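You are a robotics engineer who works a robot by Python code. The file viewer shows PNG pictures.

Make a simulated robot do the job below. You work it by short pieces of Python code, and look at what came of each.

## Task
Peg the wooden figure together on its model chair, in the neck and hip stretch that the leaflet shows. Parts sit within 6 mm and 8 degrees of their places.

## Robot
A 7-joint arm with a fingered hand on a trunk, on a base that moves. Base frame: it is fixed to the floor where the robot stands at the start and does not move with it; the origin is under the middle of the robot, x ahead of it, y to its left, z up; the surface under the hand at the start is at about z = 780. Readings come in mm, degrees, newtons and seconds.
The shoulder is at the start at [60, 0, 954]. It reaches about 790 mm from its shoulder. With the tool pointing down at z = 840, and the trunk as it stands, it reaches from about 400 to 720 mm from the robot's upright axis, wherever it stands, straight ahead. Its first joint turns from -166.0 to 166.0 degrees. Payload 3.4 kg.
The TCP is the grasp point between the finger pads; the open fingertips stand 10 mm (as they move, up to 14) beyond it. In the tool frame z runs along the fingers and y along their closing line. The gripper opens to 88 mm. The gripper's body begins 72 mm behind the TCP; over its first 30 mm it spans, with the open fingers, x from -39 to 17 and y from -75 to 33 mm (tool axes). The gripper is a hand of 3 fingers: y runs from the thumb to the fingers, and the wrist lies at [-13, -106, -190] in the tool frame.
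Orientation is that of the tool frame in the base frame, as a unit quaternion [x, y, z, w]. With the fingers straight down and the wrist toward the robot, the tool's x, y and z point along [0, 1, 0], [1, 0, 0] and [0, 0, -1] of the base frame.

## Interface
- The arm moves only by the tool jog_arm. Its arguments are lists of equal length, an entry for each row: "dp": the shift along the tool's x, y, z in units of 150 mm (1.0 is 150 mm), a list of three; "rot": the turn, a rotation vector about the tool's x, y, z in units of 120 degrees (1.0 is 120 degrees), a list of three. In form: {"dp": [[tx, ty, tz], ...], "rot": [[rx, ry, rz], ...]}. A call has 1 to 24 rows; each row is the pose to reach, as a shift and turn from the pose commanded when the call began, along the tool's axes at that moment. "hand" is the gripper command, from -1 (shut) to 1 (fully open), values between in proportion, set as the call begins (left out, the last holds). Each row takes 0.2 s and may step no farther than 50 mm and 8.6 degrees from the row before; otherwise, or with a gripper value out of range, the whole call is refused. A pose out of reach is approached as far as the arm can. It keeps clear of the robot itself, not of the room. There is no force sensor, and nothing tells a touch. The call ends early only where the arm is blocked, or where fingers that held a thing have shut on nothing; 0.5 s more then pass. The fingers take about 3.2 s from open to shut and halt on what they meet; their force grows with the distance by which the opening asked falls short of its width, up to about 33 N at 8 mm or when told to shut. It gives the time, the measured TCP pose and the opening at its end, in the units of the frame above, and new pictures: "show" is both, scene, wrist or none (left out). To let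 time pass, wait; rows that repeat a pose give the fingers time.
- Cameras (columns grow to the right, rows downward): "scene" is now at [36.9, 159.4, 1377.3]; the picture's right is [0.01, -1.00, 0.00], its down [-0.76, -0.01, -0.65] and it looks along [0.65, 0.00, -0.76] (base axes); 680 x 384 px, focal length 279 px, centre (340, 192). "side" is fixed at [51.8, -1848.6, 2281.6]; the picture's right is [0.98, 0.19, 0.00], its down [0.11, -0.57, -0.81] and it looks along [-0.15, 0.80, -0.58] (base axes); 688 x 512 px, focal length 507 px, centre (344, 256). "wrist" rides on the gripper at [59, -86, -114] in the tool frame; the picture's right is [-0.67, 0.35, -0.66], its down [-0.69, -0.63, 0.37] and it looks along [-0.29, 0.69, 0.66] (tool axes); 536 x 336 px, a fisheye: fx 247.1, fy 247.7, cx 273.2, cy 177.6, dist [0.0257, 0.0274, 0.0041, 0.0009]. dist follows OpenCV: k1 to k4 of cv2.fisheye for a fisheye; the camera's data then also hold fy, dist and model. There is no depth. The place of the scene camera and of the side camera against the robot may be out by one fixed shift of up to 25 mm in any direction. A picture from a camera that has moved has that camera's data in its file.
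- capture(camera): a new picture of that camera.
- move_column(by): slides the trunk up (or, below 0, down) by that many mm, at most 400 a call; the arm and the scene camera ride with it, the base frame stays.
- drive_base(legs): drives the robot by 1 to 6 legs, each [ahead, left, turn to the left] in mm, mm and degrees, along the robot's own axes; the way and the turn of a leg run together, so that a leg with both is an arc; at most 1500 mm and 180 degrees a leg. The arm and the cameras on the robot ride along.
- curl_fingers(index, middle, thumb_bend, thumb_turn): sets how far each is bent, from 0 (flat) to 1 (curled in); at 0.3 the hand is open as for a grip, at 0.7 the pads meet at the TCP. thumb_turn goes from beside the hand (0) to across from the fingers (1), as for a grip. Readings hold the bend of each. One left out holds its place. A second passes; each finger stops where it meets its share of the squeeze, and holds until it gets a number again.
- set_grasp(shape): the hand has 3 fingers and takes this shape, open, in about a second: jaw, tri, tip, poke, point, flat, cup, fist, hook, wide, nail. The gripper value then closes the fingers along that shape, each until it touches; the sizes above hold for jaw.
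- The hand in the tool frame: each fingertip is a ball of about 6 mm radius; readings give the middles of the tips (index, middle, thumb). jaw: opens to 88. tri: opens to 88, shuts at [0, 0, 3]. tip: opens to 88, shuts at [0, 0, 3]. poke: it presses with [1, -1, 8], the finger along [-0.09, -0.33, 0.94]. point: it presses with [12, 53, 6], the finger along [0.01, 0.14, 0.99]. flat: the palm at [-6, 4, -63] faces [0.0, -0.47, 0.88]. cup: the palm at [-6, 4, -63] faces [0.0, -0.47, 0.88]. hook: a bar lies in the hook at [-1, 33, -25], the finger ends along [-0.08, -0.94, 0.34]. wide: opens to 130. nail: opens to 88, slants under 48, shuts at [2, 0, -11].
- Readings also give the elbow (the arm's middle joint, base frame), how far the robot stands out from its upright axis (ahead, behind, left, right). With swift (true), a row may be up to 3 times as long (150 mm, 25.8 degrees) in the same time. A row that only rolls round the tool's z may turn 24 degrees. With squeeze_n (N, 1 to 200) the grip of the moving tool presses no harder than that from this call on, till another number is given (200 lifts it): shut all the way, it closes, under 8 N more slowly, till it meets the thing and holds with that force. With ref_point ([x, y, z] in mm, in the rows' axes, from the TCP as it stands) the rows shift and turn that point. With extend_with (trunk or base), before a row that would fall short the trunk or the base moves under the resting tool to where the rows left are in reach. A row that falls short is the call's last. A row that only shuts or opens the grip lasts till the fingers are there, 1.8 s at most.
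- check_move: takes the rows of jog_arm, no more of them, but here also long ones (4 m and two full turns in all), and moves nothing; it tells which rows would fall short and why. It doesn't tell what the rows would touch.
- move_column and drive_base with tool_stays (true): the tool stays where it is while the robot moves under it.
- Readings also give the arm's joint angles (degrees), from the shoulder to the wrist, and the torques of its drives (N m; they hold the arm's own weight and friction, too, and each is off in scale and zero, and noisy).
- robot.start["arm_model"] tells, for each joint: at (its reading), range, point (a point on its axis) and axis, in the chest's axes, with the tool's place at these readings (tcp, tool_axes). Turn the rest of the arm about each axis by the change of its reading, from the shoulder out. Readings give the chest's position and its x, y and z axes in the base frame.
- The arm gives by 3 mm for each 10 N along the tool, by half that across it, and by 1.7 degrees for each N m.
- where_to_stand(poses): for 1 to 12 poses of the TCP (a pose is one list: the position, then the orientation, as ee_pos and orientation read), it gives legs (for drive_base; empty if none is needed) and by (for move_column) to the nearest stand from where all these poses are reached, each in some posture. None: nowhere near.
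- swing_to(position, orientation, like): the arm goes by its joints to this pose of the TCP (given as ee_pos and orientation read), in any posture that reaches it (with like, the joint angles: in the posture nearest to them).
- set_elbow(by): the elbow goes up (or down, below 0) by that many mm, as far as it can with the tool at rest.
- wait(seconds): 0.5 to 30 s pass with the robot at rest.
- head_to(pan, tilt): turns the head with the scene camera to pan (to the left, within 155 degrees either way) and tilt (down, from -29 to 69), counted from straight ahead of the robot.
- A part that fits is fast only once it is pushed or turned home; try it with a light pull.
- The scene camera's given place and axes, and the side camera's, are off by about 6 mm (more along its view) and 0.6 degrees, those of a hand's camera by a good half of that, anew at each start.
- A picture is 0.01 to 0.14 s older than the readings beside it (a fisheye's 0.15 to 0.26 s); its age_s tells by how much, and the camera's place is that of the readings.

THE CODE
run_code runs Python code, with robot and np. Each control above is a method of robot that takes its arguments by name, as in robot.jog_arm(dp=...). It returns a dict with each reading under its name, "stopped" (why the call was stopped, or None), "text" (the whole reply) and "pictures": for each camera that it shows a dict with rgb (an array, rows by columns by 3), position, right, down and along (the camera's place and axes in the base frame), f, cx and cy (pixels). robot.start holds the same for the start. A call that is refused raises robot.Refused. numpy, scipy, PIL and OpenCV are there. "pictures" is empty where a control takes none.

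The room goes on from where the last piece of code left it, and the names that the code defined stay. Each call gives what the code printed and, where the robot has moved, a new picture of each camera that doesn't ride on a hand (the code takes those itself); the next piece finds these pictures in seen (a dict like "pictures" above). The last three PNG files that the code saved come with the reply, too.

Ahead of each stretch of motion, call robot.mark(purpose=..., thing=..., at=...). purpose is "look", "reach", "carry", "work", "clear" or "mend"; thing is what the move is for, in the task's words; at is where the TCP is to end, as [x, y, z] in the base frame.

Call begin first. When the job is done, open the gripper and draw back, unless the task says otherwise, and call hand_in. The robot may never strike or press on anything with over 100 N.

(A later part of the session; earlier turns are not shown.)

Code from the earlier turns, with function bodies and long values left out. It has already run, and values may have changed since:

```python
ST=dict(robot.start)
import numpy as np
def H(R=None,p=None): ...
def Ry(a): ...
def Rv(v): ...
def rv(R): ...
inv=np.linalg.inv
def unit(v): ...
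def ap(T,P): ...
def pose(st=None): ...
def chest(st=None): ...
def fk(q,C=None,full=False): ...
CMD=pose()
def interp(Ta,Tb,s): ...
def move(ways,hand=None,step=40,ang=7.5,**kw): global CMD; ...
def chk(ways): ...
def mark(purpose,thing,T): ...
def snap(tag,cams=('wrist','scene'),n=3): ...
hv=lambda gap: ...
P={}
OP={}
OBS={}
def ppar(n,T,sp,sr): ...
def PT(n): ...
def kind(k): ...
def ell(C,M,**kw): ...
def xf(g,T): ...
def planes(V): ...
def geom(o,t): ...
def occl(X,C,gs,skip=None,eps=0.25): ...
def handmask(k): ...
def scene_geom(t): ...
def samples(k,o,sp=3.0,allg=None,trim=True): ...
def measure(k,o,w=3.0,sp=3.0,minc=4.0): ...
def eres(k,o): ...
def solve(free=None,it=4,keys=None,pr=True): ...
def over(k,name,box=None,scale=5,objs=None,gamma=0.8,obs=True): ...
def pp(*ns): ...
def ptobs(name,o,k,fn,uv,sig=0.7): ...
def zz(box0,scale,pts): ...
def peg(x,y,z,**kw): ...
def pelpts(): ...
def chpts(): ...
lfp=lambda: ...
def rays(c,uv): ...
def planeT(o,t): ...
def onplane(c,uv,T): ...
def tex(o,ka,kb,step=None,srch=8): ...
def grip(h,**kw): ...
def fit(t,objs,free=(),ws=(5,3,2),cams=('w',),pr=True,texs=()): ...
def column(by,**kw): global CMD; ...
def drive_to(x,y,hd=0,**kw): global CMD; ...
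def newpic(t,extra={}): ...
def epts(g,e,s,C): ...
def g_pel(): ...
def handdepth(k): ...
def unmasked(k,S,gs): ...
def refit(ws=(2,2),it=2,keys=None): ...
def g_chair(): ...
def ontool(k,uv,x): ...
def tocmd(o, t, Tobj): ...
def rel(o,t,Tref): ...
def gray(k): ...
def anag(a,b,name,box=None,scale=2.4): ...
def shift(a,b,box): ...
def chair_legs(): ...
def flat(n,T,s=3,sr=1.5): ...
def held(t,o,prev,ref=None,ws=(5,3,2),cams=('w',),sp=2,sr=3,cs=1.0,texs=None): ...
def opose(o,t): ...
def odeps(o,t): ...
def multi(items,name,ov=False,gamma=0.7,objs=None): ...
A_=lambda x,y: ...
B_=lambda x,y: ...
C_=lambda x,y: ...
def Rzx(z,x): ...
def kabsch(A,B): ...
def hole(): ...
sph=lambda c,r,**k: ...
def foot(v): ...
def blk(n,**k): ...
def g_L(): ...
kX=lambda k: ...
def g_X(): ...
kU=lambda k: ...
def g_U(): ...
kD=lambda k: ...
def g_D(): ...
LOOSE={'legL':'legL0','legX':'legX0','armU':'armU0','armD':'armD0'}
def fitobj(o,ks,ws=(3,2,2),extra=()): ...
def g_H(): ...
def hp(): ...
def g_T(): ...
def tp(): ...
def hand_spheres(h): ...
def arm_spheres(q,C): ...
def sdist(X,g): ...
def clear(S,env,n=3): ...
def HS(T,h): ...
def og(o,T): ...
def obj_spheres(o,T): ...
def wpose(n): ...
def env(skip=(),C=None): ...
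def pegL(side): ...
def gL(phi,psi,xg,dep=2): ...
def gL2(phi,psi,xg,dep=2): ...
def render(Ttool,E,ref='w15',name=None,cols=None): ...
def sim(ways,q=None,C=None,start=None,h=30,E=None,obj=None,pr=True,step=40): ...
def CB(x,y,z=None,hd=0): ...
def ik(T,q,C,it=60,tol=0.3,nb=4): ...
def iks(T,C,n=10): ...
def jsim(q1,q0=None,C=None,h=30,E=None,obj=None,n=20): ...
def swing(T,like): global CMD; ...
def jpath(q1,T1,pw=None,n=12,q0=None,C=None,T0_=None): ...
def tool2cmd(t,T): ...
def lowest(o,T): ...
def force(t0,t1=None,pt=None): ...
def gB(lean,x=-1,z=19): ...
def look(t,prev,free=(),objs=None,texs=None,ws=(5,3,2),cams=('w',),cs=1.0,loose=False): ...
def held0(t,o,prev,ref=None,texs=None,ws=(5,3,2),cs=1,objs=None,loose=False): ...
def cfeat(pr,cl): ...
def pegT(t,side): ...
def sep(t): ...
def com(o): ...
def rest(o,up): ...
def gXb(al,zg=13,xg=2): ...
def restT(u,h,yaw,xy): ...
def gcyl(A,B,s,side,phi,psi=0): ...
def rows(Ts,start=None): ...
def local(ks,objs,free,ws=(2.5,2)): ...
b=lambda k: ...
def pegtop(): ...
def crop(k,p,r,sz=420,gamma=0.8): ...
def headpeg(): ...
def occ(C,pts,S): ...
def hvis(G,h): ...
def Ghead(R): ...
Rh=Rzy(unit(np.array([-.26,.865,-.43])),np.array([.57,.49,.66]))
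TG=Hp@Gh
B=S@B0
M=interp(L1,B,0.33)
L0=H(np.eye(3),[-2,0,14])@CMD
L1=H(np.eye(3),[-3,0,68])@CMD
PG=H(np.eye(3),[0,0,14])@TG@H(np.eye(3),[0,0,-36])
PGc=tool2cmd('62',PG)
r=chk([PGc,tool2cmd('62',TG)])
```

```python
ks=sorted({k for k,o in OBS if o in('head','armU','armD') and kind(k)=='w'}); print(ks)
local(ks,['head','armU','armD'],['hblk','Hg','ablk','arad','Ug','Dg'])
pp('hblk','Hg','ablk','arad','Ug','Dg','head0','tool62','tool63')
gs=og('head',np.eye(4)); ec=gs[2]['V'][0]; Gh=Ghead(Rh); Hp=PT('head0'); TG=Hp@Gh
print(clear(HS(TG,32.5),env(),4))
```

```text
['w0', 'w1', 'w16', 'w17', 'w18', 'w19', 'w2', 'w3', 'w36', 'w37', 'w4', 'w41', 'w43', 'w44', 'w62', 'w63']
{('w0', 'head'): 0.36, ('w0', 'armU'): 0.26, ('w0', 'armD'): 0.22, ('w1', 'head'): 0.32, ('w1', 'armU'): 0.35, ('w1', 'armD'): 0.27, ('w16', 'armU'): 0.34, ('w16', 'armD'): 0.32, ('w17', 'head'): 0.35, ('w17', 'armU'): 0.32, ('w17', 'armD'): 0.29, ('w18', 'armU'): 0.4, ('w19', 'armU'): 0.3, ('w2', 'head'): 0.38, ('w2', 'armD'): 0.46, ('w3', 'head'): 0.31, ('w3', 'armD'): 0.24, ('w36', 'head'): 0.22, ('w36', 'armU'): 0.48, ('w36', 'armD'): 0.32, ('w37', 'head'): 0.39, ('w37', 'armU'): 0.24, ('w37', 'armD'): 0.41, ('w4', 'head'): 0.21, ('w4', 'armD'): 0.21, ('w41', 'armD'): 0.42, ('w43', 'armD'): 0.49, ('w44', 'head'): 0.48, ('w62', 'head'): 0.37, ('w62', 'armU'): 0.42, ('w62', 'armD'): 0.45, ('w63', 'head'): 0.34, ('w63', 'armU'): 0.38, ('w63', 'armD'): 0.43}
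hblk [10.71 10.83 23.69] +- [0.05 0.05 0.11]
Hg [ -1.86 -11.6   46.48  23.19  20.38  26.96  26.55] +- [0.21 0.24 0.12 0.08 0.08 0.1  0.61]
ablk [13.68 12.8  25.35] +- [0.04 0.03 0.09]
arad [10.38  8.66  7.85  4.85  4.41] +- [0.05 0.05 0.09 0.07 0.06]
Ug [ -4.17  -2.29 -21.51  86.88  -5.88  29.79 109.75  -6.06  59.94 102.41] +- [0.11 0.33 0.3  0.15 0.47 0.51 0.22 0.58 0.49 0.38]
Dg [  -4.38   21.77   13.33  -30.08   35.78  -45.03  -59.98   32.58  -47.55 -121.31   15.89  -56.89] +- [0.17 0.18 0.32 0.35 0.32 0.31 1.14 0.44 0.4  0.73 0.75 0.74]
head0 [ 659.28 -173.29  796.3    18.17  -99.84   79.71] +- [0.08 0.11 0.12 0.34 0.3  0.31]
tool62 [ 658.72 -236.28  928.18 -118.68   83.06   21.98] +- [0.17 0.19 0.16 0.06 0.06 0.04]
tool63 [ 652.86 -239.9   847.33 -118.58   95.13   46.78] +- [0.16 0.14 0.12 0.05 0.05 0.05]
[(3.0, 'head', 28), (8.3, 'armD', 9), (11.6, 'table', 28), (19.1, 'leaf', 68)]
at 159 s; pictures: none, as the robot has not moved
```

```python
TGc=tool2cmd('63',TG); TGc[2,3]+=0.7
move([(TGc@H(np.eye(3),[0,0,-20]),15),(TGc,10)]); snap(64); newpic('64',LOOSE)
fit('64',['head','armU','armD'],[],cams=('w',),pr=False); print(P['tool64'],{o:np.median(np.abs(eres('w64',o))).round(2) for o in ('head','armU','armD') if ('w64',o) in OBS})
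cc=ap(inv(PT('tool64'))@PT('head0'),ec); print('centre in tool',cc)
over('w64','a.png',(140,60,400,336),3.5)
if np.abs(cc-[-1,-1,2]).max()<2:
    grip(-1,squeeze_n=20); snap(65); print(ST['fingertips'])
    newpic('65',LOOSE); over('w65','b.png',(140,60,400,336),3.5)
```

```text
t 160.8 pos [ 644.9  -223.86  803.1 ] err [-1.48 -1.62  1.73  0.34  0.14  0.13] gap 53.0 q [52.6, 72.6, 31.7, 70.0, 148.8, -103.6, -40.2]
[ 1.84  0.77  1.42 -0.07  0.03  0.04] {'head': np.float64(0.57), 'armU': np.float64(0.43), 'armD': np.float64(0.43)}
centre in tool [-2.12 -0.54  3.27]
t 162.5 stopped None gap 33.6 tips [[6.6, 23.6, 3.7], [-9.0, 24.2, 4.6], [-0.1, -24.6, 1.8]] err [-1.57 -1.58  1.73  0.34  0.14  0.13]
[[6.6, 23.6, 3.7], [-9.0, 24.2, 4.6], [-0.1, -24.6, 1.8]]
at 162 s; pictures: scene, side, a.png, b.png
```

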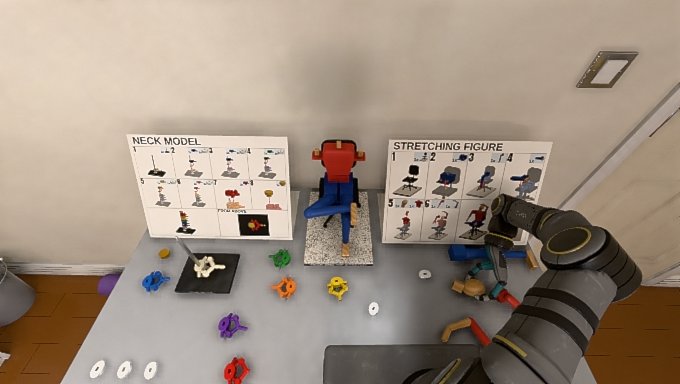

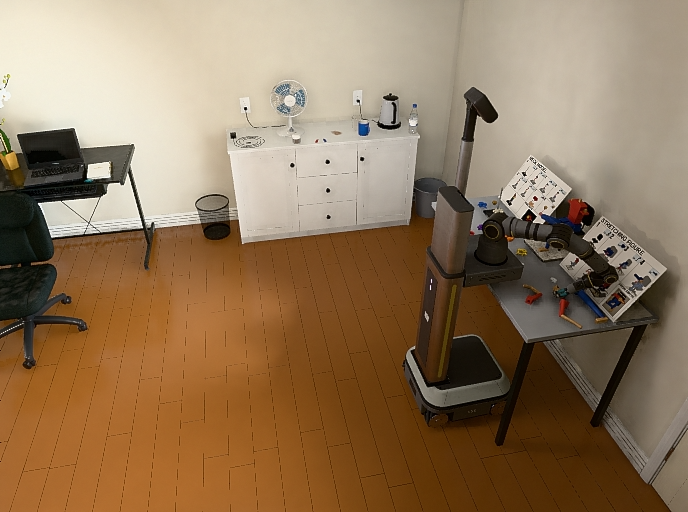

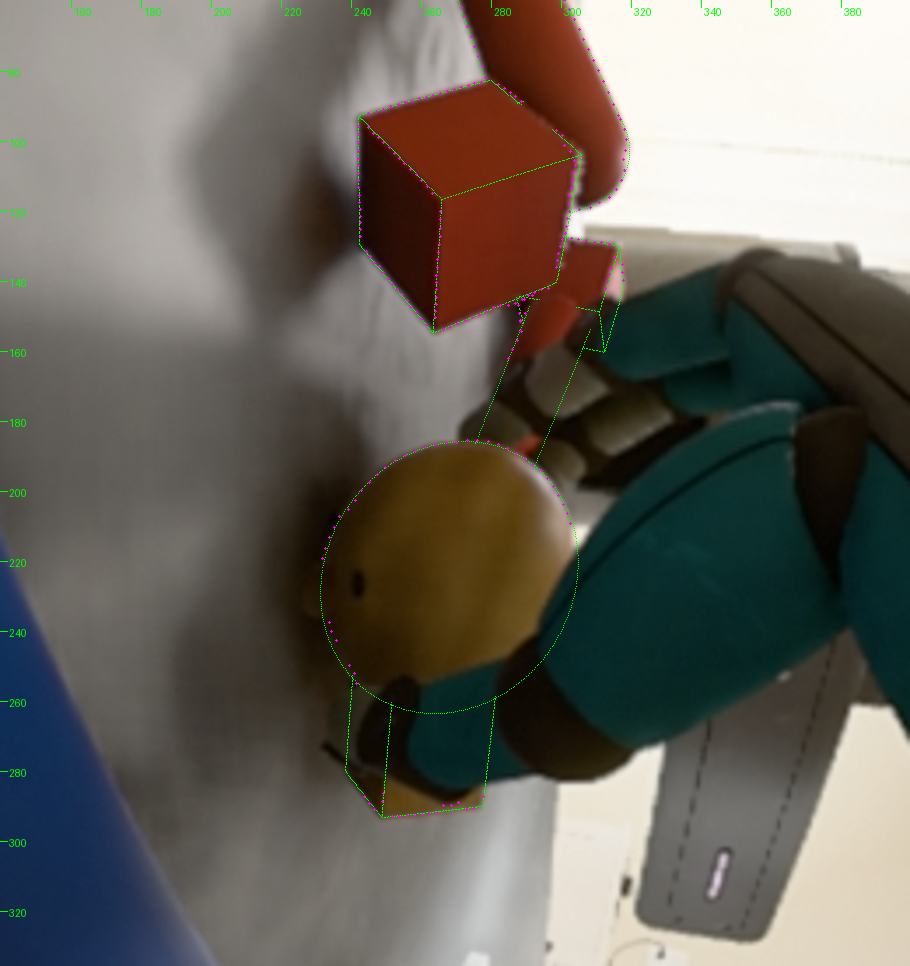

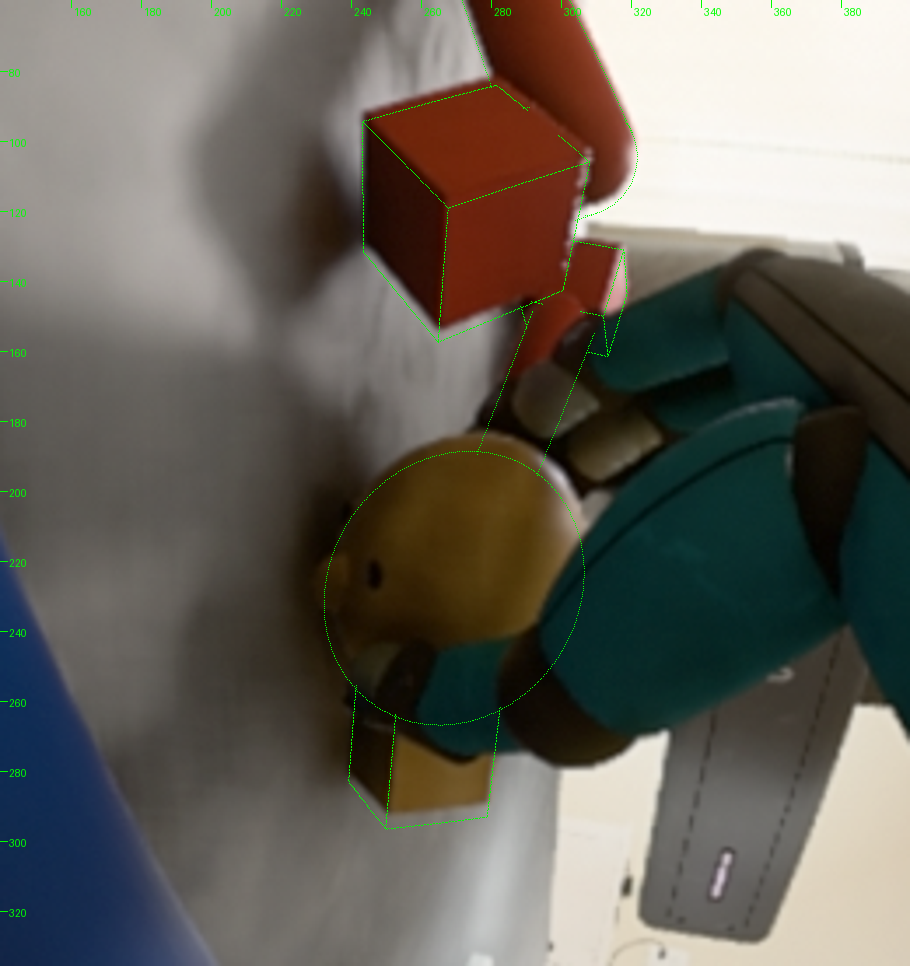

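```python
fit('65',['armU','armD'],[],cams=('w',),pr=False)
ppar('h_head65',inv(PT('tool65'))@PT('head0'),2,5); OP[('head','65')]='h_head65'
fit('65',['head','armU','armD'],['h_head65'],cams=('w',),pr=False); print(P['h_head65'])
gh=inv(PT('h_head65')); FH=opose('chair','62')@headpeg()
La=H(Ry(-15)@CMD[:3,:3],CMD[:3,3]+[-15,10,100]); qa,e=ik(La,ST['joint angles'],chest(),nb=0); print(qa.round(),e)
E=env(('head',))
for p in ([760,60,1110],[720,40,1080],[700,80,1060],[760,100,1130]):
    Tb=H((FH@gh)[:3,:3],p); qb,e=ik(Tb,[0,30,0,95,94,80,-79],chest(),nb=30); print(qb.round(),e)
    tr=jsim(qb,qa,h=24,E=E,obj=('head',inv(gh))); p=np.array([t[:3,3] for t in tr]); d=unit(p[-1]-p[0]); print('dev',np.linalg.norm(np.cross(p-p[0],d),axis=1).max(),p.min(0),p.max(0))
r=chk([La,H((FH@gh)[:3,:3],[800,60,1130]),FH@gh])
```

```text
[-1.1   0.86  1.67  4.71 -0.56  1.77]
[ 68.  46.  42.  96. 155. -93. -44.] 0.09790293916387734
[ 21.  27.   4. 110.  90.  99. -98.] 3.94131003653094e-11
[[631.0, -212.0, 901.0], [743.0, -263.0, 855.0], [866.0, -250.0, 891.0], [930.0, -149.0, 968.0], [888.0, -17.0, 1045.0], [760.0, 60.0, 1110.0]]
    [((-22.4, 7, 60), ('obj', 'leaf')), ((-9.7, 10, 13), ('hand', 'leaf')), ((0.2, 4, 60), ('obj', 'straight')), ((14.0, 4, 0), ('hand', 'straight')), ((28.8, 17, 32), ('obj', 'torso')), ((32.0, 13, 3), ('hand', 'wall')), ((33.2, 13, 60), ('obj', 'wall'))]
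dev 255.168699960981 [ 631.33 -267.93  855.3 ] [ 930.27   60.   1110.  ]
[  29.   27.    6.  118.   84.  101. -106.] 8.870459392962074e-10
[[631.0, -212.0, 901.0], [732.0, -264.0, 850.0], [843.0, -252.0, 876.0], [897.0, -154.0, 940.0], [849.0, -28.0, 1009.0], [720.0, 40.0, 1080.0]]
    [((-27.1, 14, 60), ('obj', 'leaf')), ((-8.8, 13, 25), ('hand', 'leaf')), ((-3.8, 5, 9), ('obj', 'straight')), ((8.3, 5, 14), ('hand', 'straight')), ((36.5, 5, 60), ('obj', 'table')), ((42.7, 2, 3), ('hand', 'armD')), ((46.8, 2, 60), ('obj', 'armD'))]
dev 241.535627306086 [ 631.33 -269.27  850.28] [ 897.32   40.   1080.  ]
[  22.   26.    4.  126.   88.   99. -113.] 1.8853233778375887e-10
[[631.0, -212.0, 901.0], [726.0, -248.0, 845.0], [829.0, -222.0, 858.0], [877.0, -117.0, 911.0], [826.0, 10.0, 980.0], [700.0, 80.0, 1060.0]]
    [((-22.0, 14, 60), ('obj', 'leaf')), ((-12.2, 5, 60), ('obj', 'straight')), ((-9.8, 10, 12), ('hand', 'leaf')), ((0.5, 5, 14), ('hand', 'straight')), ((6.7, 18, 12), ('obj', 'legX')), ((28.6, 5, 60), ('obj', 'table')), ((37.0, 18, 11), ('obj', 'legL'))]
dev 228.64640494146957 [ 631.33 -249.07  842.64] [ 876.53   80.   1060.  ]
[ 13.  22.   1. 112.  95.  96. -96.] 1.0291053565073866e-11
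[[631.0, -212.0, 901.0], [744.0, -253.0, 858.0], [868.0, -231.0, 896.0], [934.0, -123.0, 977.0], [891.0, 17.0, 1060.0], [760.0, 100.0, 1130.0]]
    [((-23.0, 7, 60), ('obj', 'leaf')), ((-9.9, 10, 13), ('hand', 'leaf')), ((2.7, 4, 60), ('obj', 'straight')), ((8.4, 17, 9), ('obj', 'torso')), ((16.5, 4, 0), ('hand', 'straight')), ((28.4, 13, 3), ('hand', 'wall')), ((29.8, 13, 60), ('obj', 'wall'))]
dev 255.82442531329136 [ 631.33 -255.92  857.99] [ 933.75  100.   1130.  ]
would fall short: row 2, 3 (row 2: joint 5, 6 at its end (1 is at the shoulder); short by 321.0 mm and 116.0 degrees; another posture of the arm reaches the last pose; with extend_with the robot looks for a place from which the rows are in reach)
fingertips at the last pose, as now bent (base frame): [[778.0, 475.0, 1119.0], [790.0, 479.0, 1110.0], [766.0, 446.0, 1082.0]]
at 162 s; pictures: scene, side
```

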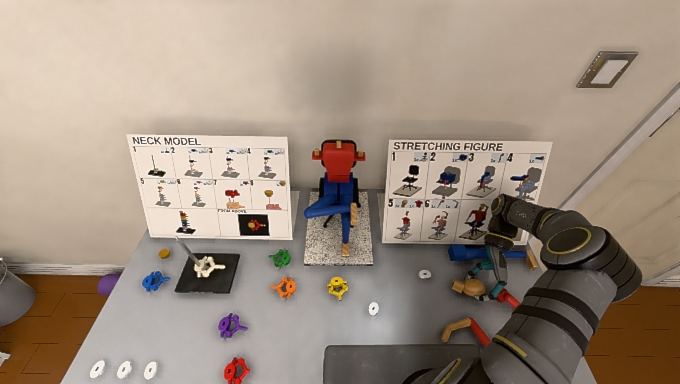

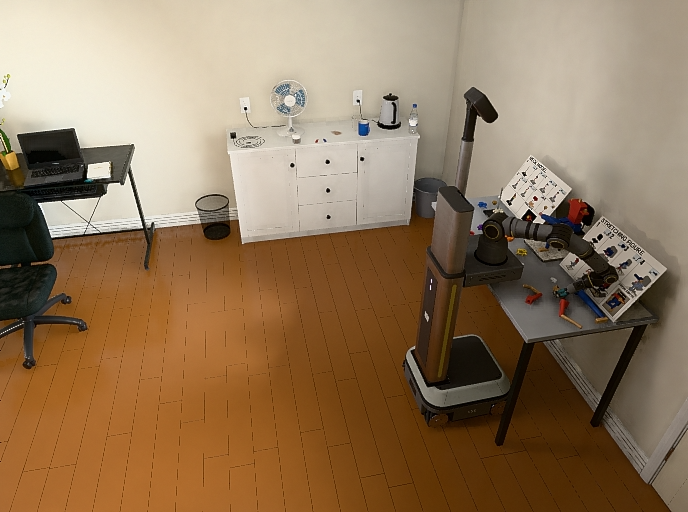

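```python
Tb=H((FH@gh)[:3,:3],[800,50,1135]); qb,e=ik(Tb,[0,30,0,95,94,80,-79],chest(),nb=30); print(qb.round())
for qm in ([40,15,32,118,150,-35,-52],[45,14,38,120,145,-30,-55],[50,16,42,122,140,-28,-55],[50,12,42,118,140,-28,-55]):
    Tm=fk(qm,chest()); print(qm,Tm[:3,3].round(),Tm[:3,2].round(2))
    tr=jsim(qb,np.array(qm),h=24,E=E,obj=('head',inv(gh))); p=np.array([t[:3,3] for t in tr]); d=unit(p[-1]-p[0]); print('dev',np.linalg.norm(np.cross(p-p[0],d),axis=1).max(),p.min(0),p.max(0))
Tm=fk([45,14,38,120,145,-30,-55],chest())
La=H(np.eye(3),[0,-3,30])@CMD; Lb=interp(La,Tm,0.3); Lb[:3,3]=[650,-220,890]
sim([(La,12),Lb,Tm],h=24,E=E,obj=('head',inv(gh))); r=chk([La,Lb,Tm])
```

```text
[ 21.  31.   3.  98.  91.  98. -90.]
[40, 15, 32, 118, 150, -35, -52] [ 802. -122.  949.] [ 0.48  0.38 -0.79]
[[802.0, -122.0, 949.0], [892.0, -113.0, 995.0], [938.0, -73.0, 1052.0], [934.0, -16.0, 1099.0], [882.0, 32.0, 1125.0], [800.0, 50.0, 1135.0]]
    [((-27.3, 5, 60), ('obj', 'leaf')), ((-8.5, 6, 7), ('hand', 'leaf')), ((20.4, 10, 60), ('obj', 'wall')), ((20.9, 10, 3), ('hand', 'wall')), ((35.7, 15, 12), ('obj', 'torso'))]
dev 145.09048367132033 [ 800.   -123.01  949.42] [ 942.57   50.   1135.  ]
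[45, 14, 38, 120, 145, -30, -55] [ 811. -112.  957.] [ 0.47  0.41 -0.78]
[[811.0, -112.0, 957.0], [893.0, -96.0, 1005.0], [932.0, -56.0, 1059.0], [925.0, -6.0, 1103.0], [876.0, 36.0, 1127.0], [800.0, 50.0, 1135.0]]
    [((-25.8, 7, 60), ('obj', 'leaf')), ((-7.4, 6, 6), ('hand', 'leaf')), ((27.9, 10, 3), ('hand', 'wall')), ((28.2, 9, 60), ('obj', 'wall')), ((35.1, 15, 9), ('obj', 'torso'))]
dev 132.7173885237368 [ 800.   -112.47  957.41] [ 935.01   50.   1135.  ]
[50, 16, 42, 122, 140, -28, -55] [ 803. -116.  942.] [ 0.44  0.43 -0.79]
[[803.0, -116.0, 942.0], [884.0, -95.0, 990.0], [924.0, -55.0, 1046.0], [918.0, -6.0, 1093.0], [872.0, 35.0, 1122.0], [800.0, 50.0, 1135.0]]
    [((-25.5, 7, 60), ('obj', 'leaf')), ((-8.6, 7, 21), ('hand', 'leaf')), ((28.8, 14, 14), ('obj', 'torso')), ((34.7, 10, 3), ('hand', 'wall')), ((36.0, 10, 60), ('obj', 'wall'))]
dev 127.48390761313695 [ 800.   -116.1   942.08] [ 927.04   50.   1135.  ]
[50, 12, 42, 118, 140, -28, -55] [ 832. -130.  992.] [ 0.53  0.37 -0.76]
[[832.0, -130.0, 992.0], [904.0, -105.0, 1036.0], [935.0, -60.0, 1082.0], [924.0, -8.0, 1116.0], [874.0, 34.0, 1132.0], [800.0, 50.0, 1135.0]]
    [((-16.7, 6, 60), ('obj', 'leaf')), ((-5.3, 5, 0), ('hand', 'leaf')), ((26.6, 9, 60), ('obj', 'wall')), ((27.3, 9, 3), ('hand', 'wall')), ((42.1, 15, 9), ('obj', 'torso'))]
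dev 124.11173459400793 [ 800.   -130.1   991.75] [ 936.32   50.   1135.  ]
rows 16 err 0.1 jump 7.7 q [ 24.  12.  15. 120. 155. -28. -63.] lo [  24.   12.   15.   70.  149. -104.  -64.] hi [ 53.  73.  32. 120. 161. -28. -40.]
    [((2.3, 0, 60), ('obj', 'table')), ((12.4, 0, 6), ('hand', 'armD')), ((20.3, 0, 28), ('hand', 'table')), ((20.8, 0, 60), ('obj', 'armD')), ((23.4, 0, 68), ('hand', 'leaf')), ((28.6, 0, 68), ('hand', 'straight')), ((31.8, 0, 0), ('arm', 'leaf'))]
every row is in reach
fingertips at the last pose, as now bent (base frame): [[801.0, 211.0, 947.0], [788.0, 208.0, 940.0], [779.0, 248.0, 969.0]]
at 162 s; pictures: scene, side
```

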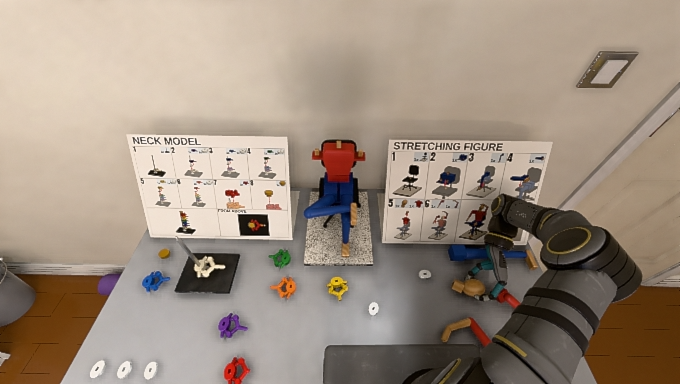

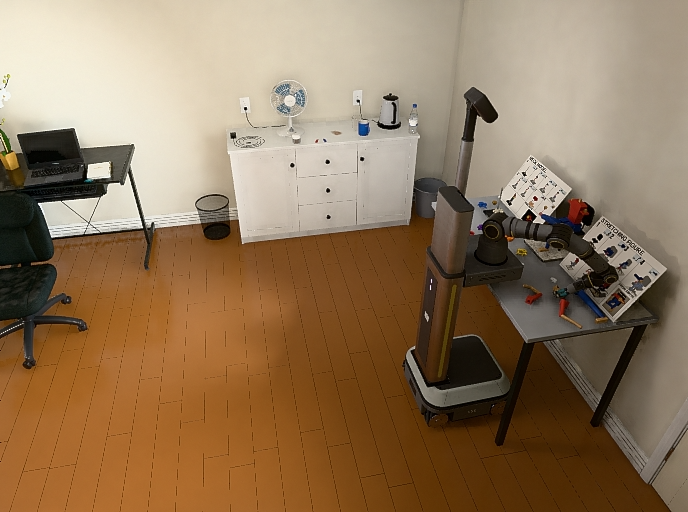

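```python
La=H(np.eye(3),[0,-3,30])@CMD
Lb=H(Rv([-10,-24,0])@CMD[:3,:3],[630,-235,960])
qa=sim([(La,12),Lb],h=24,E=E,obj=('head',inv(gh))); qa,e=ik(Lb,[65,40,42,100,155,-85,-44],chest(),nb=0); print(qa.round(),e)
for qb in ([-25,12,0,112,115,50,-65],[-20,12,0,115,110,60,-70],[-15,14,0,115,105,70,-75]):
    tr=jsim(qb,qa,h=24,E=E,obj=('head',inv(gh))); p=np.array([t[:3,3] for t in tr]); d=unit(p[-1]-p[0]); print('dev',np.linalg.norm(np.cross(p-p[0],d),axis=1).max(),p.min(0),p.max(0), rv(tr[-1][:3,:3]@(FH@gh)[:3,:3].T))
```

```text
rows 7 err 0.1 jump 10.7 q [ 64.  25.  32. 103. 164. -86. -52.] lo [  48.   25.   23.   70.  149. -104.  -52.] hi [ 64.  73.  32. 103. 164. -86. -40.]
    [((2.3, 0, 60), ('obj', 'table')), ((12.4, 0, 6), ('hand', 'armD')), ((20.3, 0, 28), ('hand', 'table')), ((20.8, 0, 60), ('obj', 'armD')), ((23.4, 0, 68), ('hand', 'leaf')), ((28.6, 0, 68), ('hand', 'straight')), ((31.8, 0, 0), ('arm', 'leaf'))]
[ 74.  28.  44. 103. 159. -87. -47.] 0.15091559295949855
[[630.0, -235.0, 960.0], [747.0, -225.0, 941.0], [866.0, -146.0, 970.0], [929.0, 8.0, 1032.0], [890.0, 190.0, 1102.0], [752.0, 329.0, 1164.0]]
    [((-24.0, 10, 60), ('obj', 'leaf')), ((-11.4, 14, 8), ('obj', 'torso')), ((-8.1, 10, 6), ('hand', 'leaf')), ((-1.2, 14, 28), ('hand', 'torso')), ((5.0, 13, 60), ('obj', 'chair')), ((25.0, 14, 14), ('hand', 'chair')), ((35.5, 13, 60), ('obj', 'wall'))]
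dev 245.17859432050875 [ 629.86 -236.99  940.81] [ 929.36  328.69 1164.05] [-4.73 30.48 -7.94]
[[630.0, -235.0, 960.0], [748.0, -232.0, 939.0], [867.0, -157.0, 969.0], [927.0, -4.0, 1030.0], [880.0, 174.0, 1097.0], [736.0, 300.0, 1153.0]]
    [((-24.5, 9, 60), ('obj', 'leaf')), ((-15.5, 15, 60), ('obj', 'torso')), ((-8.2, 11, 21), ('hand', 'leaf')), ((6.3, 13, 28), ('hand', 'torso')), ((14.2, 13, 60), ('obj', 'chair')), ((25.1, 14, 14), ('hand', 'chair')), ((37.3, 13, 3), ('hand', 'wall'))]
dev 250.5283125146205 [ 629.86 -240.34  938.65] [ 926.82  300.16 1152.82] [-5.89 25.18 -2.47]
[[630.0, -235.0, 960.0], [751.0, -241.0, 937.0], [873.0, -169.0, 969.0], [931.0, -16.0, 1031.0], [877.0, 160.0, 1095.0], [728.0, 273.0, 1146.0]]
    [((-25.6, 9, 60), ('obj', 'leaf')), ((-17.6, 15, 60), ('obj', 'torso')), ((-8.1, 11, 23), ('hand', 'leaf')), ((6.3, 14, 28), ('hand', 'torso')), ((16.7, 14, 60), ('obj', 'chair')), ((27.6, 14, 14), ('hand', 'chair')), ((33.6, 13, 3), ('hand', 'wall'))]
dev 258.70277729860607 [ 629.86 -245.11  936.8 ] [ 930.81  273.06 1145.8 ] [-5.94 19.63  3.2 ]
at 162 s; pictures: none, as the robot has not moved
```

```python
for qb in ([45,12,0,112,115,50,-65],[50,10,0,115,110,60,-70],[45,5,0,118,110,60,-70],[55,12,0,112,115,55,-70]):
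    tr=jsim(qb,qa,h=24,E=E,obj=('head',inv(gh))); p=np.array([t[:3,3] for t in tr]); d=unit(p[-1]-p[0]); print('dev',np.linalg.norm(np.cross(p-p[0],d),axis=1).max(),p.min(0),p.max(0), rv(tr[-1][:3,:3]@(FH@gh)[:3,:3].T))
```

```text
[[630.0, -235.0, 960.0], [691.0, -309.0, 941.0], [758.0, -363.0, 970.0], [818.0, -373.0, 1031.0], [854.0, -336.0, 1102.0], [851.0, -265.0, 1164.0]]
    [((49.9, 13, 14), ('obj', 'leaf'))]
dev 148.0731970229825 [ 629.86 -375.38  940.78] [ 857.66 -235.02 1163.65] [ 14.66  29.92 -76.13]
[[630.0, -235.0, 960.0], [690.0, -317.0, 941.0], [755.0, -375.0, 975.0], [809.0, -382.0, 1041.0], [835.0, -336.0, 1111.0], [817.0, -258.0, 1168.0]]
    []
dev 161.95985971367443 [ 629.86 -385.16  940.43] [ 835.12 -235.02 1168.27] [  9.76  23.62 -71.34]
[[630.0, -235.0, 960.0], [693.0, -311.0, 945.0], [763.0, -359.0, 984.0], [822.0, -354.0, 1053.0], [847.0, -295.0, 1127.0], [822.0, -208.0, 1187.0]]
    []
dev 167.89122104984398 [ 629.86 -363.67  942.89] [ 846.78 -207.56 1187.33] [  8.23  21.73 -66.53]
[[630.0, -235.0, 960.0], [685.0, -321.0, 941.0], [741.0, -389.0, 973.0], [788.0, -414.0, 1037.0], [814.0, -391.0, 1110.0], [805.0, -330.0, 1173.0]]
    []
dev 147.12461010015983 [ 629.86 -414.1   940.61] [ 815.07 -235.02 1173.29] [ 14.21  23.56 -82.38]
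at 162 s; pictures: none, as the robot has not moved
```

```python
mark('carry','head onto the torso',FH@gh)
r=chk([La,Lb])
if 'every row' in r['text']:
    move([(La,12),Lb]); snap(66); newpic('66',{'head':'h_head66'}); ppar('h_head66',PT('h_head65'),1.5,4)
    fit('66',['head'],['h_head66'],cams=('w',),pr=False); print(P['h_head66'])
    over('w66','a.png',(180,140,360,320),5,objs=['head'])
    qb=[42,8,0,120,108,62,-72]
    tr=jsim(qb,h=24,E=E,obj=('head',inv(gh))); p=np.array([t[:3,3] for t in tr]); d=unit(p[-1]-p[0]); print('dev',np.linalg.norm(np.cross(p-p[0],d),axis=1).max(),p.min(0),p.max(0))
```

```text
every row is in reach
fingertips at the last pose, as now bent (base frame): [[658.0, 25.0, 949.0], [648.0, 34.0, 954.0], [690.0, 57.0, 966.0]]
t 164.6 pos [ 629.54 -234.75  961.  ] err [-0.46  0.25  1.    0.12 -0.08  0.2 ] gap 32.3 q [75.1, 29.2, 45.9, 102.8, 158.2, -87.8, -46.6]
[ 1.68 -1.11 -2.05 -1.43  2.4   0.35]
[[632.0, -235.0, 959.0], [697.0, -304.0, 937.0], [770.0, -344.0, 968.0], [830.0, -330.0, 1028.0], [854.0, -264.0, 1094.0], [826.0, -174.0, 1150.0]]
    [((44.6, 13, 14), ('obj', 'leaf'))]
dev 167.96739357528733 [ 631.66 -345.98  937.35] [ 854.15 -174.04 1150.31]
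at 165 s; pictures: scene, side, a.png
```

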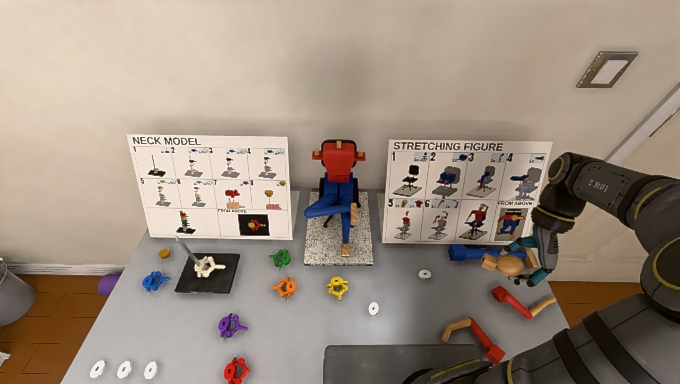

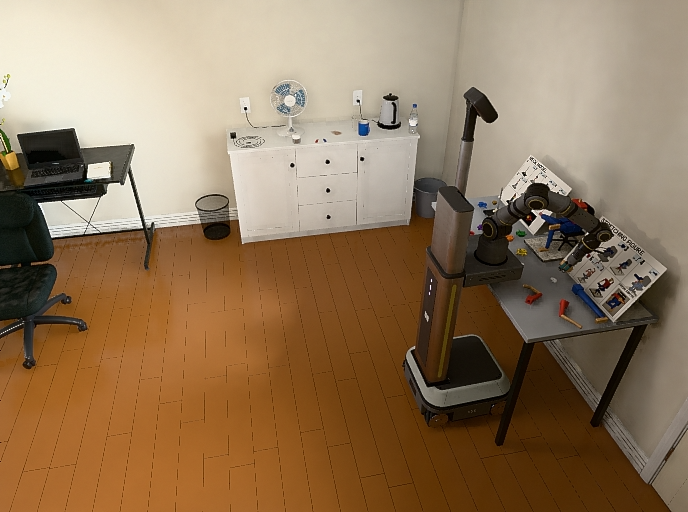

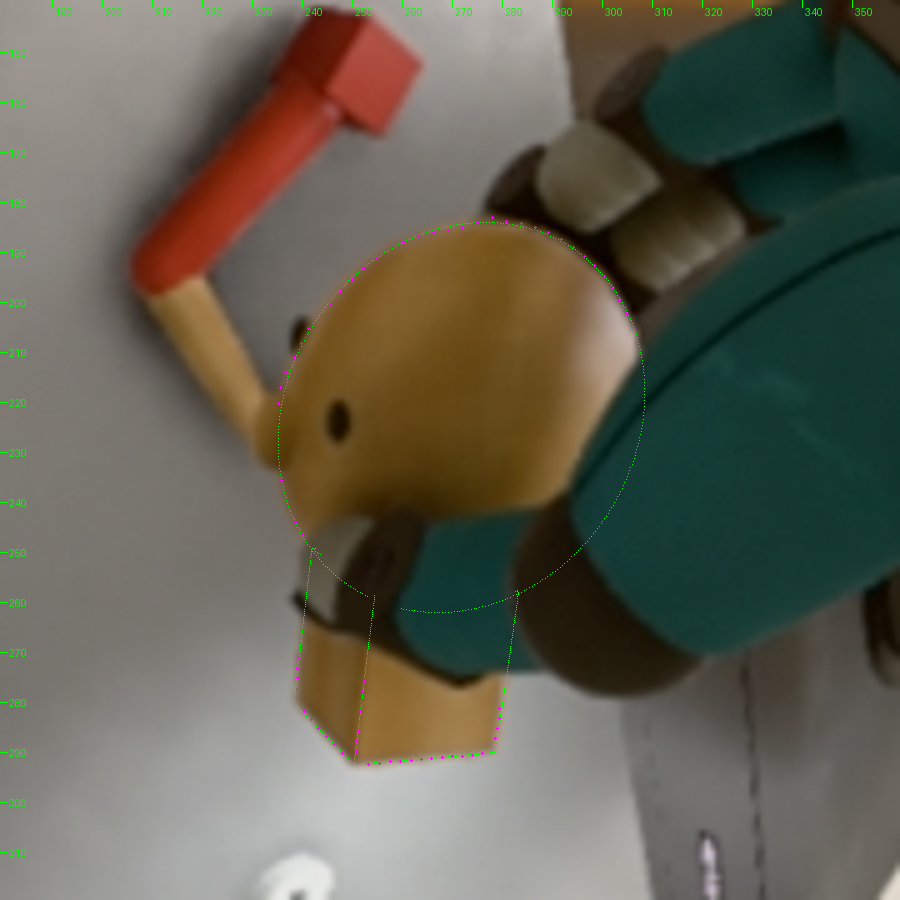

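```python
qb=[47,8,0,119,108,62,-72]; Tb=fk(qb,chest())
r=swing(Tb,qb)
gh=inv(PT('h_head66')); H1=H(np.eye(3),[-45,-45,42])@FH@gh
sim([H1,H(np.eye(3),[0,0,22])@FH@gh,H(np.eye(3),[0,0,-3])@FH@gh],h=24,E=E,obj=('head',inv(gh))); r=chk([H1,H(np.eye(3),[0,0,22])@FH@gh,H(np.eye(3),[0,0,-3])@FH@gh])
snap(67); newpic('67',{'head':'h_head67'}); ppar('h_head67',PT('h_head66'),1.5,4)
fit('67',['head'],['h_head67'],cams=('w',),pr=False); print(P['h_head67']); over('w67','a.png',(0,0,536,336),2)
```

```text
Traceback (most recent call last):
  File "code133", line 2, in <module>
    r=swing(Tb,qb)
  File "code47", line 14, in swing
    B=BT@T; r=robot.swing_to(position=B[:3,3].tolist(),orientation=Rot.from_matrix(B[:3,:3]).as_quat().tolist(),like=[float(v) for v in like]); note_state(r); CMD=T.copy()
              ~~~~~~~~~~~~~~^^^^^^^^^^^^^^^^^^^^^^^^^^^^^^^^^^^^^^^^^^^^^^^^^^^^^^^^^^^^^^^^^^^^^^^^^^^^^^^^^^^^^^^^^^^^^^^^^^^^^^^^^^^^^^^^^^
Refused: it found no way there; nothing moved
at 165 s; pictures: scene, side
```

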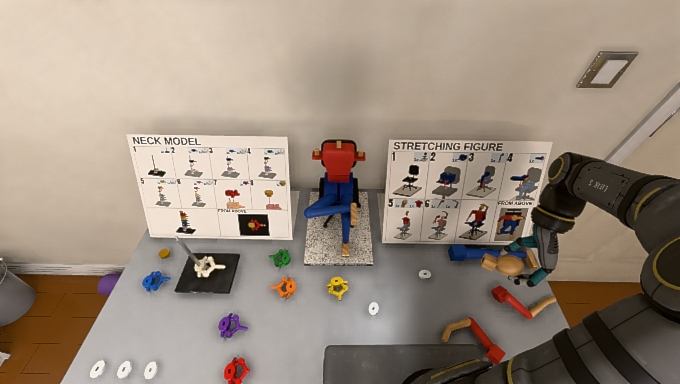

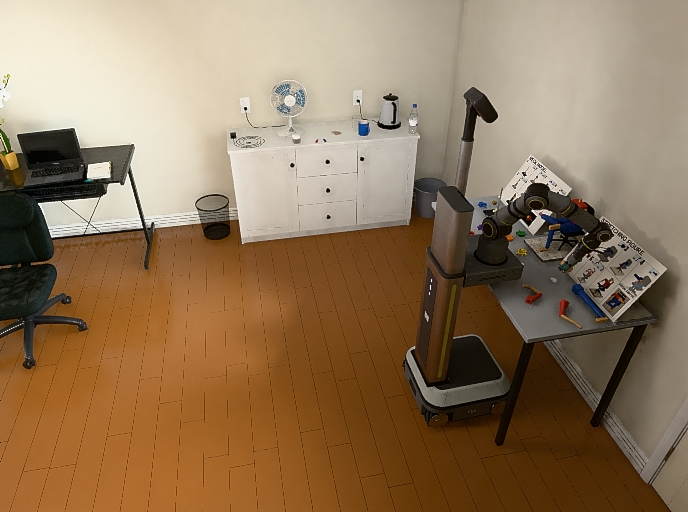

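```python
qb=[52,14,8,116,112,60,-72]; Tb=fk(qb,chest()); gh=inv(PT('h_head66'))
W=jpath(qb,Tb); print(len(W),Tb[:3,3])
H1=H(np.eye(3),[-45,-45,42])@FH@gh
sim(W,h=24,E=E,obj=('head',inv(gh)))
sim(W+[H1,H(np.eye(3),[0,0,22])@FH@gh,H(np.eye(3),[0,0,-3])@FH@gh],h=24,E=E,obj=('head',inv(gh)))
Wc=W[1:10:2]+W[10:20]+W[20:-1:3]+[Tb]
r=chk(Wc+[H1,H(np.eye(3),[0,0,22])@FH@gh,H(np.eye(3),[0,0,-3])@FH@gh])
```

```text
22 [ 838.04 -219.79 1141.95]
rows 22 err 0.1 jump 8.3 q [ 45.  14.   0. 116. 113.  61. -71.] lo [ 44.  14.   0. 103. 113. -88. -74.] hi [ 75.  29.  46. 116. 159.  61. -47.]
    []
rows 35 err 0.1 jump 8.3 q [  8.  50.   0.  71.  97.  89. -85.] lo [  8.  14.   0.  70.  94. -88. -85.] hi [ 75.  50.  46. 116. 159.  94. -47.]
    [((-3.0, 34, 1), ('obj', 'torso')), ((18.8, 34, 28), ('hand', 'torso')), ((21.4, 34, 64), ('hand', 'leaf')), ((23.6, 34, 0), ('arm', 'leaf'))]
every row is in reach
fingertips at the last pose, as now bent (base frame): [[778.0, 479.0, 1115.0], [788.0, 483.0, 1106.0], [765.0, 450.0, 1079.0]]
at 165 s; pictures: scene, side
```

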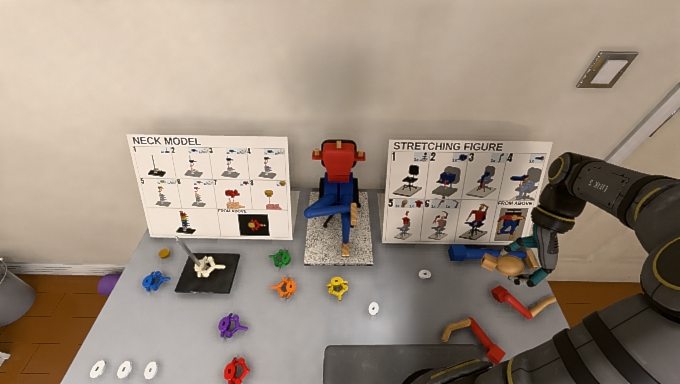

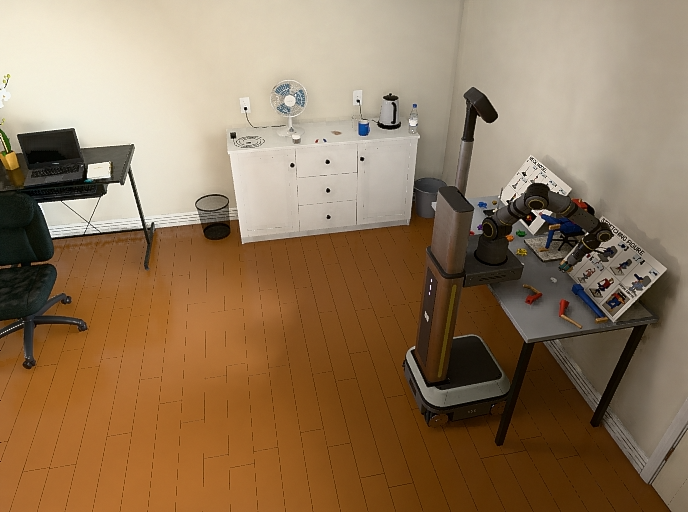

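```python
r=move(W)
if not r['stopped'] and ST['joint angles'][5]>30 and ST['finger_gap']>25:
    r=chk([H1])
    if 'every row' in r['text']:
        move([(H1,35)]); snap(67)
        OP[('chair','66')]='chair62'
        held('67','head','66',ref=headpeg(),ws=(5,3,2),cs=0.4,cams=('w','s'),sp=1.5,sr=3,texs=[('chair','w20')])
        over('w67','a.png',(140,140,400,336),4); over('s67','b.png',(300,90,420,210),8)
```

```text
t 169.5 pos [ 837.44 -221.9  1142.6 ] err [-0.6  -2.12  0.65  0.25  0.09  0.1 ] gap 32.6 q [49.2, 14.3, 4.9, 115.5, 112.2, 60.6, -71.3]
every row is in reach
fingertips at the last pose, as now bent (base frame): [[755.0, 420.0, 1160.0], [767.0, 423.0, 1151.0], [743.0, 391.0, 1123.0]]
t 172.2 pos [ 851.97   63.46 1139.6 ] err [ 0.35 -1.04 -0.68 -0.02 -0.07 -0.02] gap 32.6 q [27.3, 39.7, 18.1, 82.8, 84.8, 87.9, -84.4]
rel [-40.96 -48.5   41.3    0.44  -2.57   0.05] slip [-1.59  0.35 -1.54 -0.58 -0.92 -2.3 ] tool [ 0.24 -0.57  0.45] chair [902.18 123.33  -0.22] res {'w67head': 0.44, 'w67chair': 0.2, 'w67torso': 0.33, 's67head': 0.24, 's67chair': 0.18, 's67leaf': 0.16, 's67pelvis': 0.87, 's67legL': 0.43, 's67legX': 0.63, 's67torso': 0.35}
tq [-0.11, -11.05, 1.74, -4.38, 0.64, 0.33, 0.0]
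at 172 s; pictures: scene, side, a.png, b.png
```

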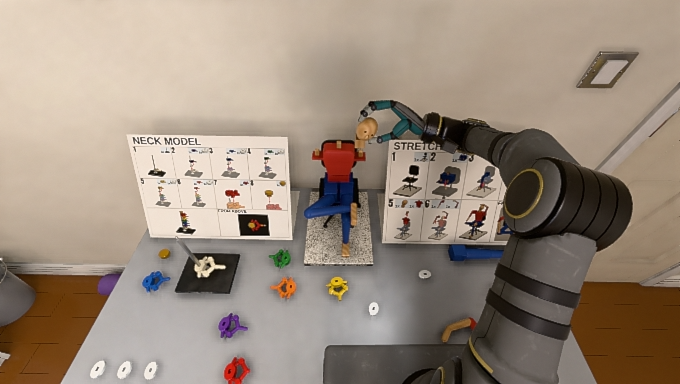

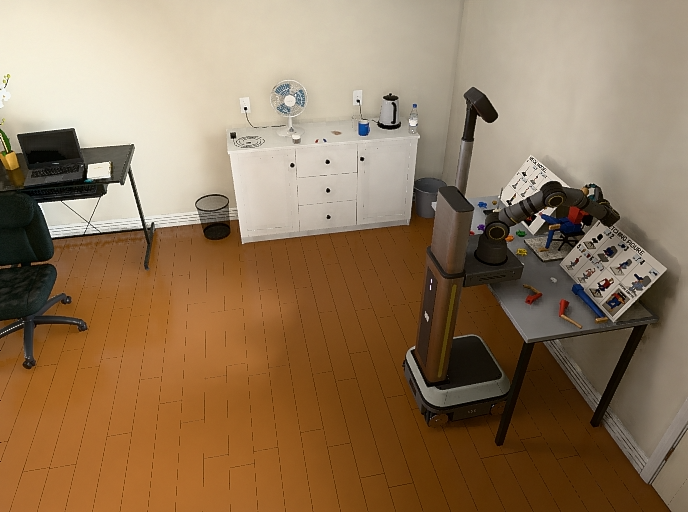

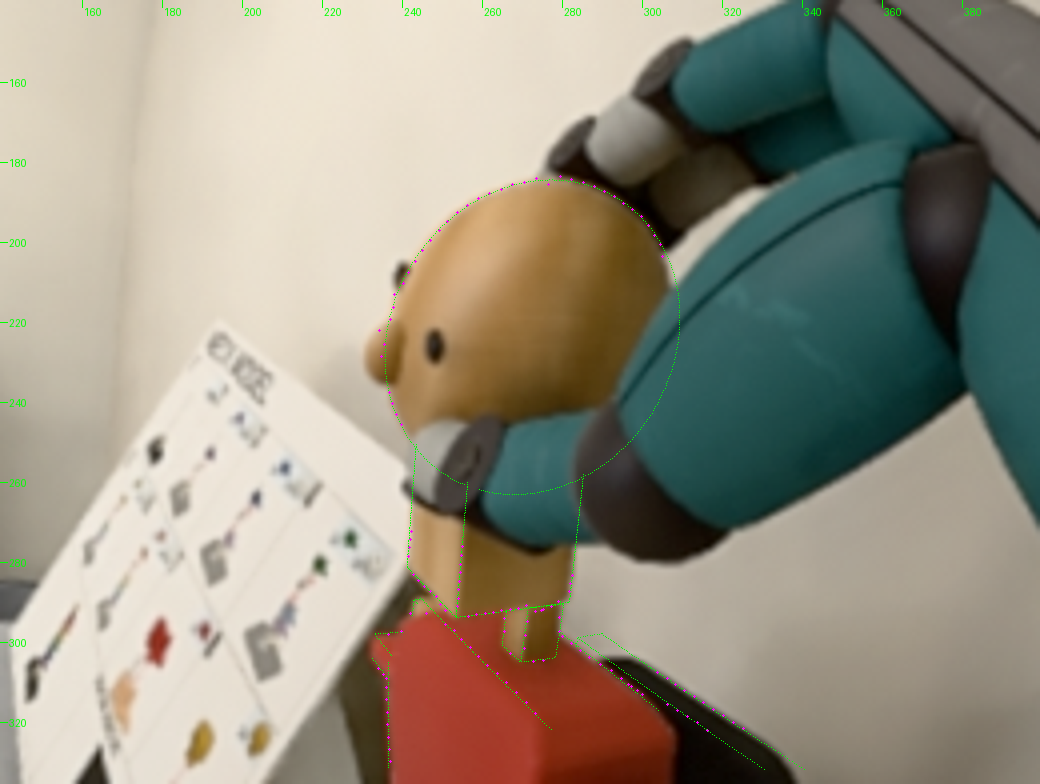

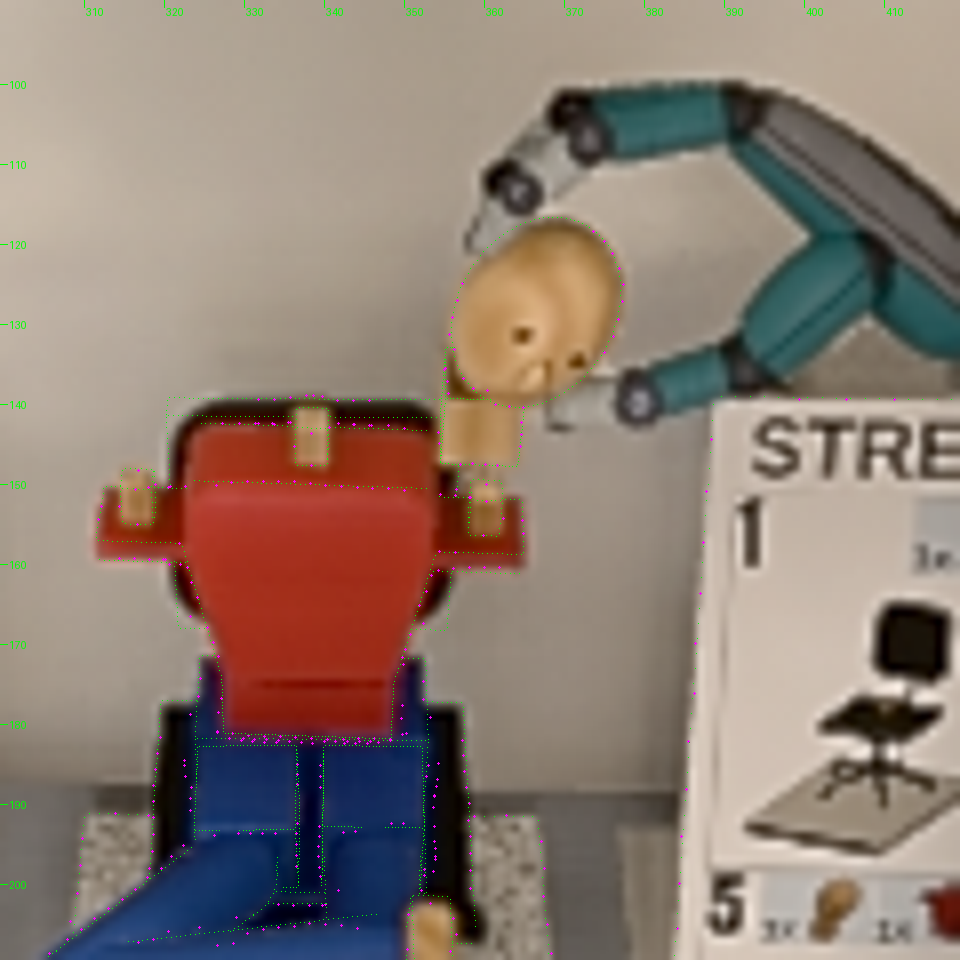

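```python
FH=opose('chair','67')@headpeg()
move([(tocmd('head','67',FH@H(np.eye(3),[-3,-3,29])),25),(tocmd('head','67',FH@H(np.eye(3),[0,0,25])),8),(tocmd('head','67',FH@H(np.eye(3),[0,0,21])),8)]); snap(68)
held('68','head','67',ref=headpeg(),ws=(4,3,2),cs=0.3,cams=('w','s'),sp=0.7,sr=1,texs=[('chair','w20')])
over('w68','a.png',(200,160,340,336),6); over('s68','b.png',(290,90,400,200),8)
```

```text
t 173.6 pos [ 897.15  111.1  1121.8 ] err [ 0.8  -0.73  1.64  0.09 -0.1   0.04] gap 34.0 q [19.6, 49.2, 19.0, 70.3, 84.6, 80.7, -79.5]
rel [-2.76  1.37 23.78  0.18  1.28  0.19] slip [ 1.49 -0.37  0.98  0.12  0.68  1.12] tool [-0.44  0.18  0.68] chair [902.3  123.3   -0.29] res {'w68head': 0.31, 'w68chair': 0.1, 'w68torso': 0.36, 's68head': 0.38, 's68chair': 0.21, 's68leaf': 0.15, 's68pelvis': 0.97, 's68legL': 0.4, 's68legX': 0.63, 's68torso': 0.37}
tq [0.09, -12.1, 1.83, -4.21, 0.68, 0.3, -0.01]
at 174 s; pictures: scene, side, a.png, b.png
```

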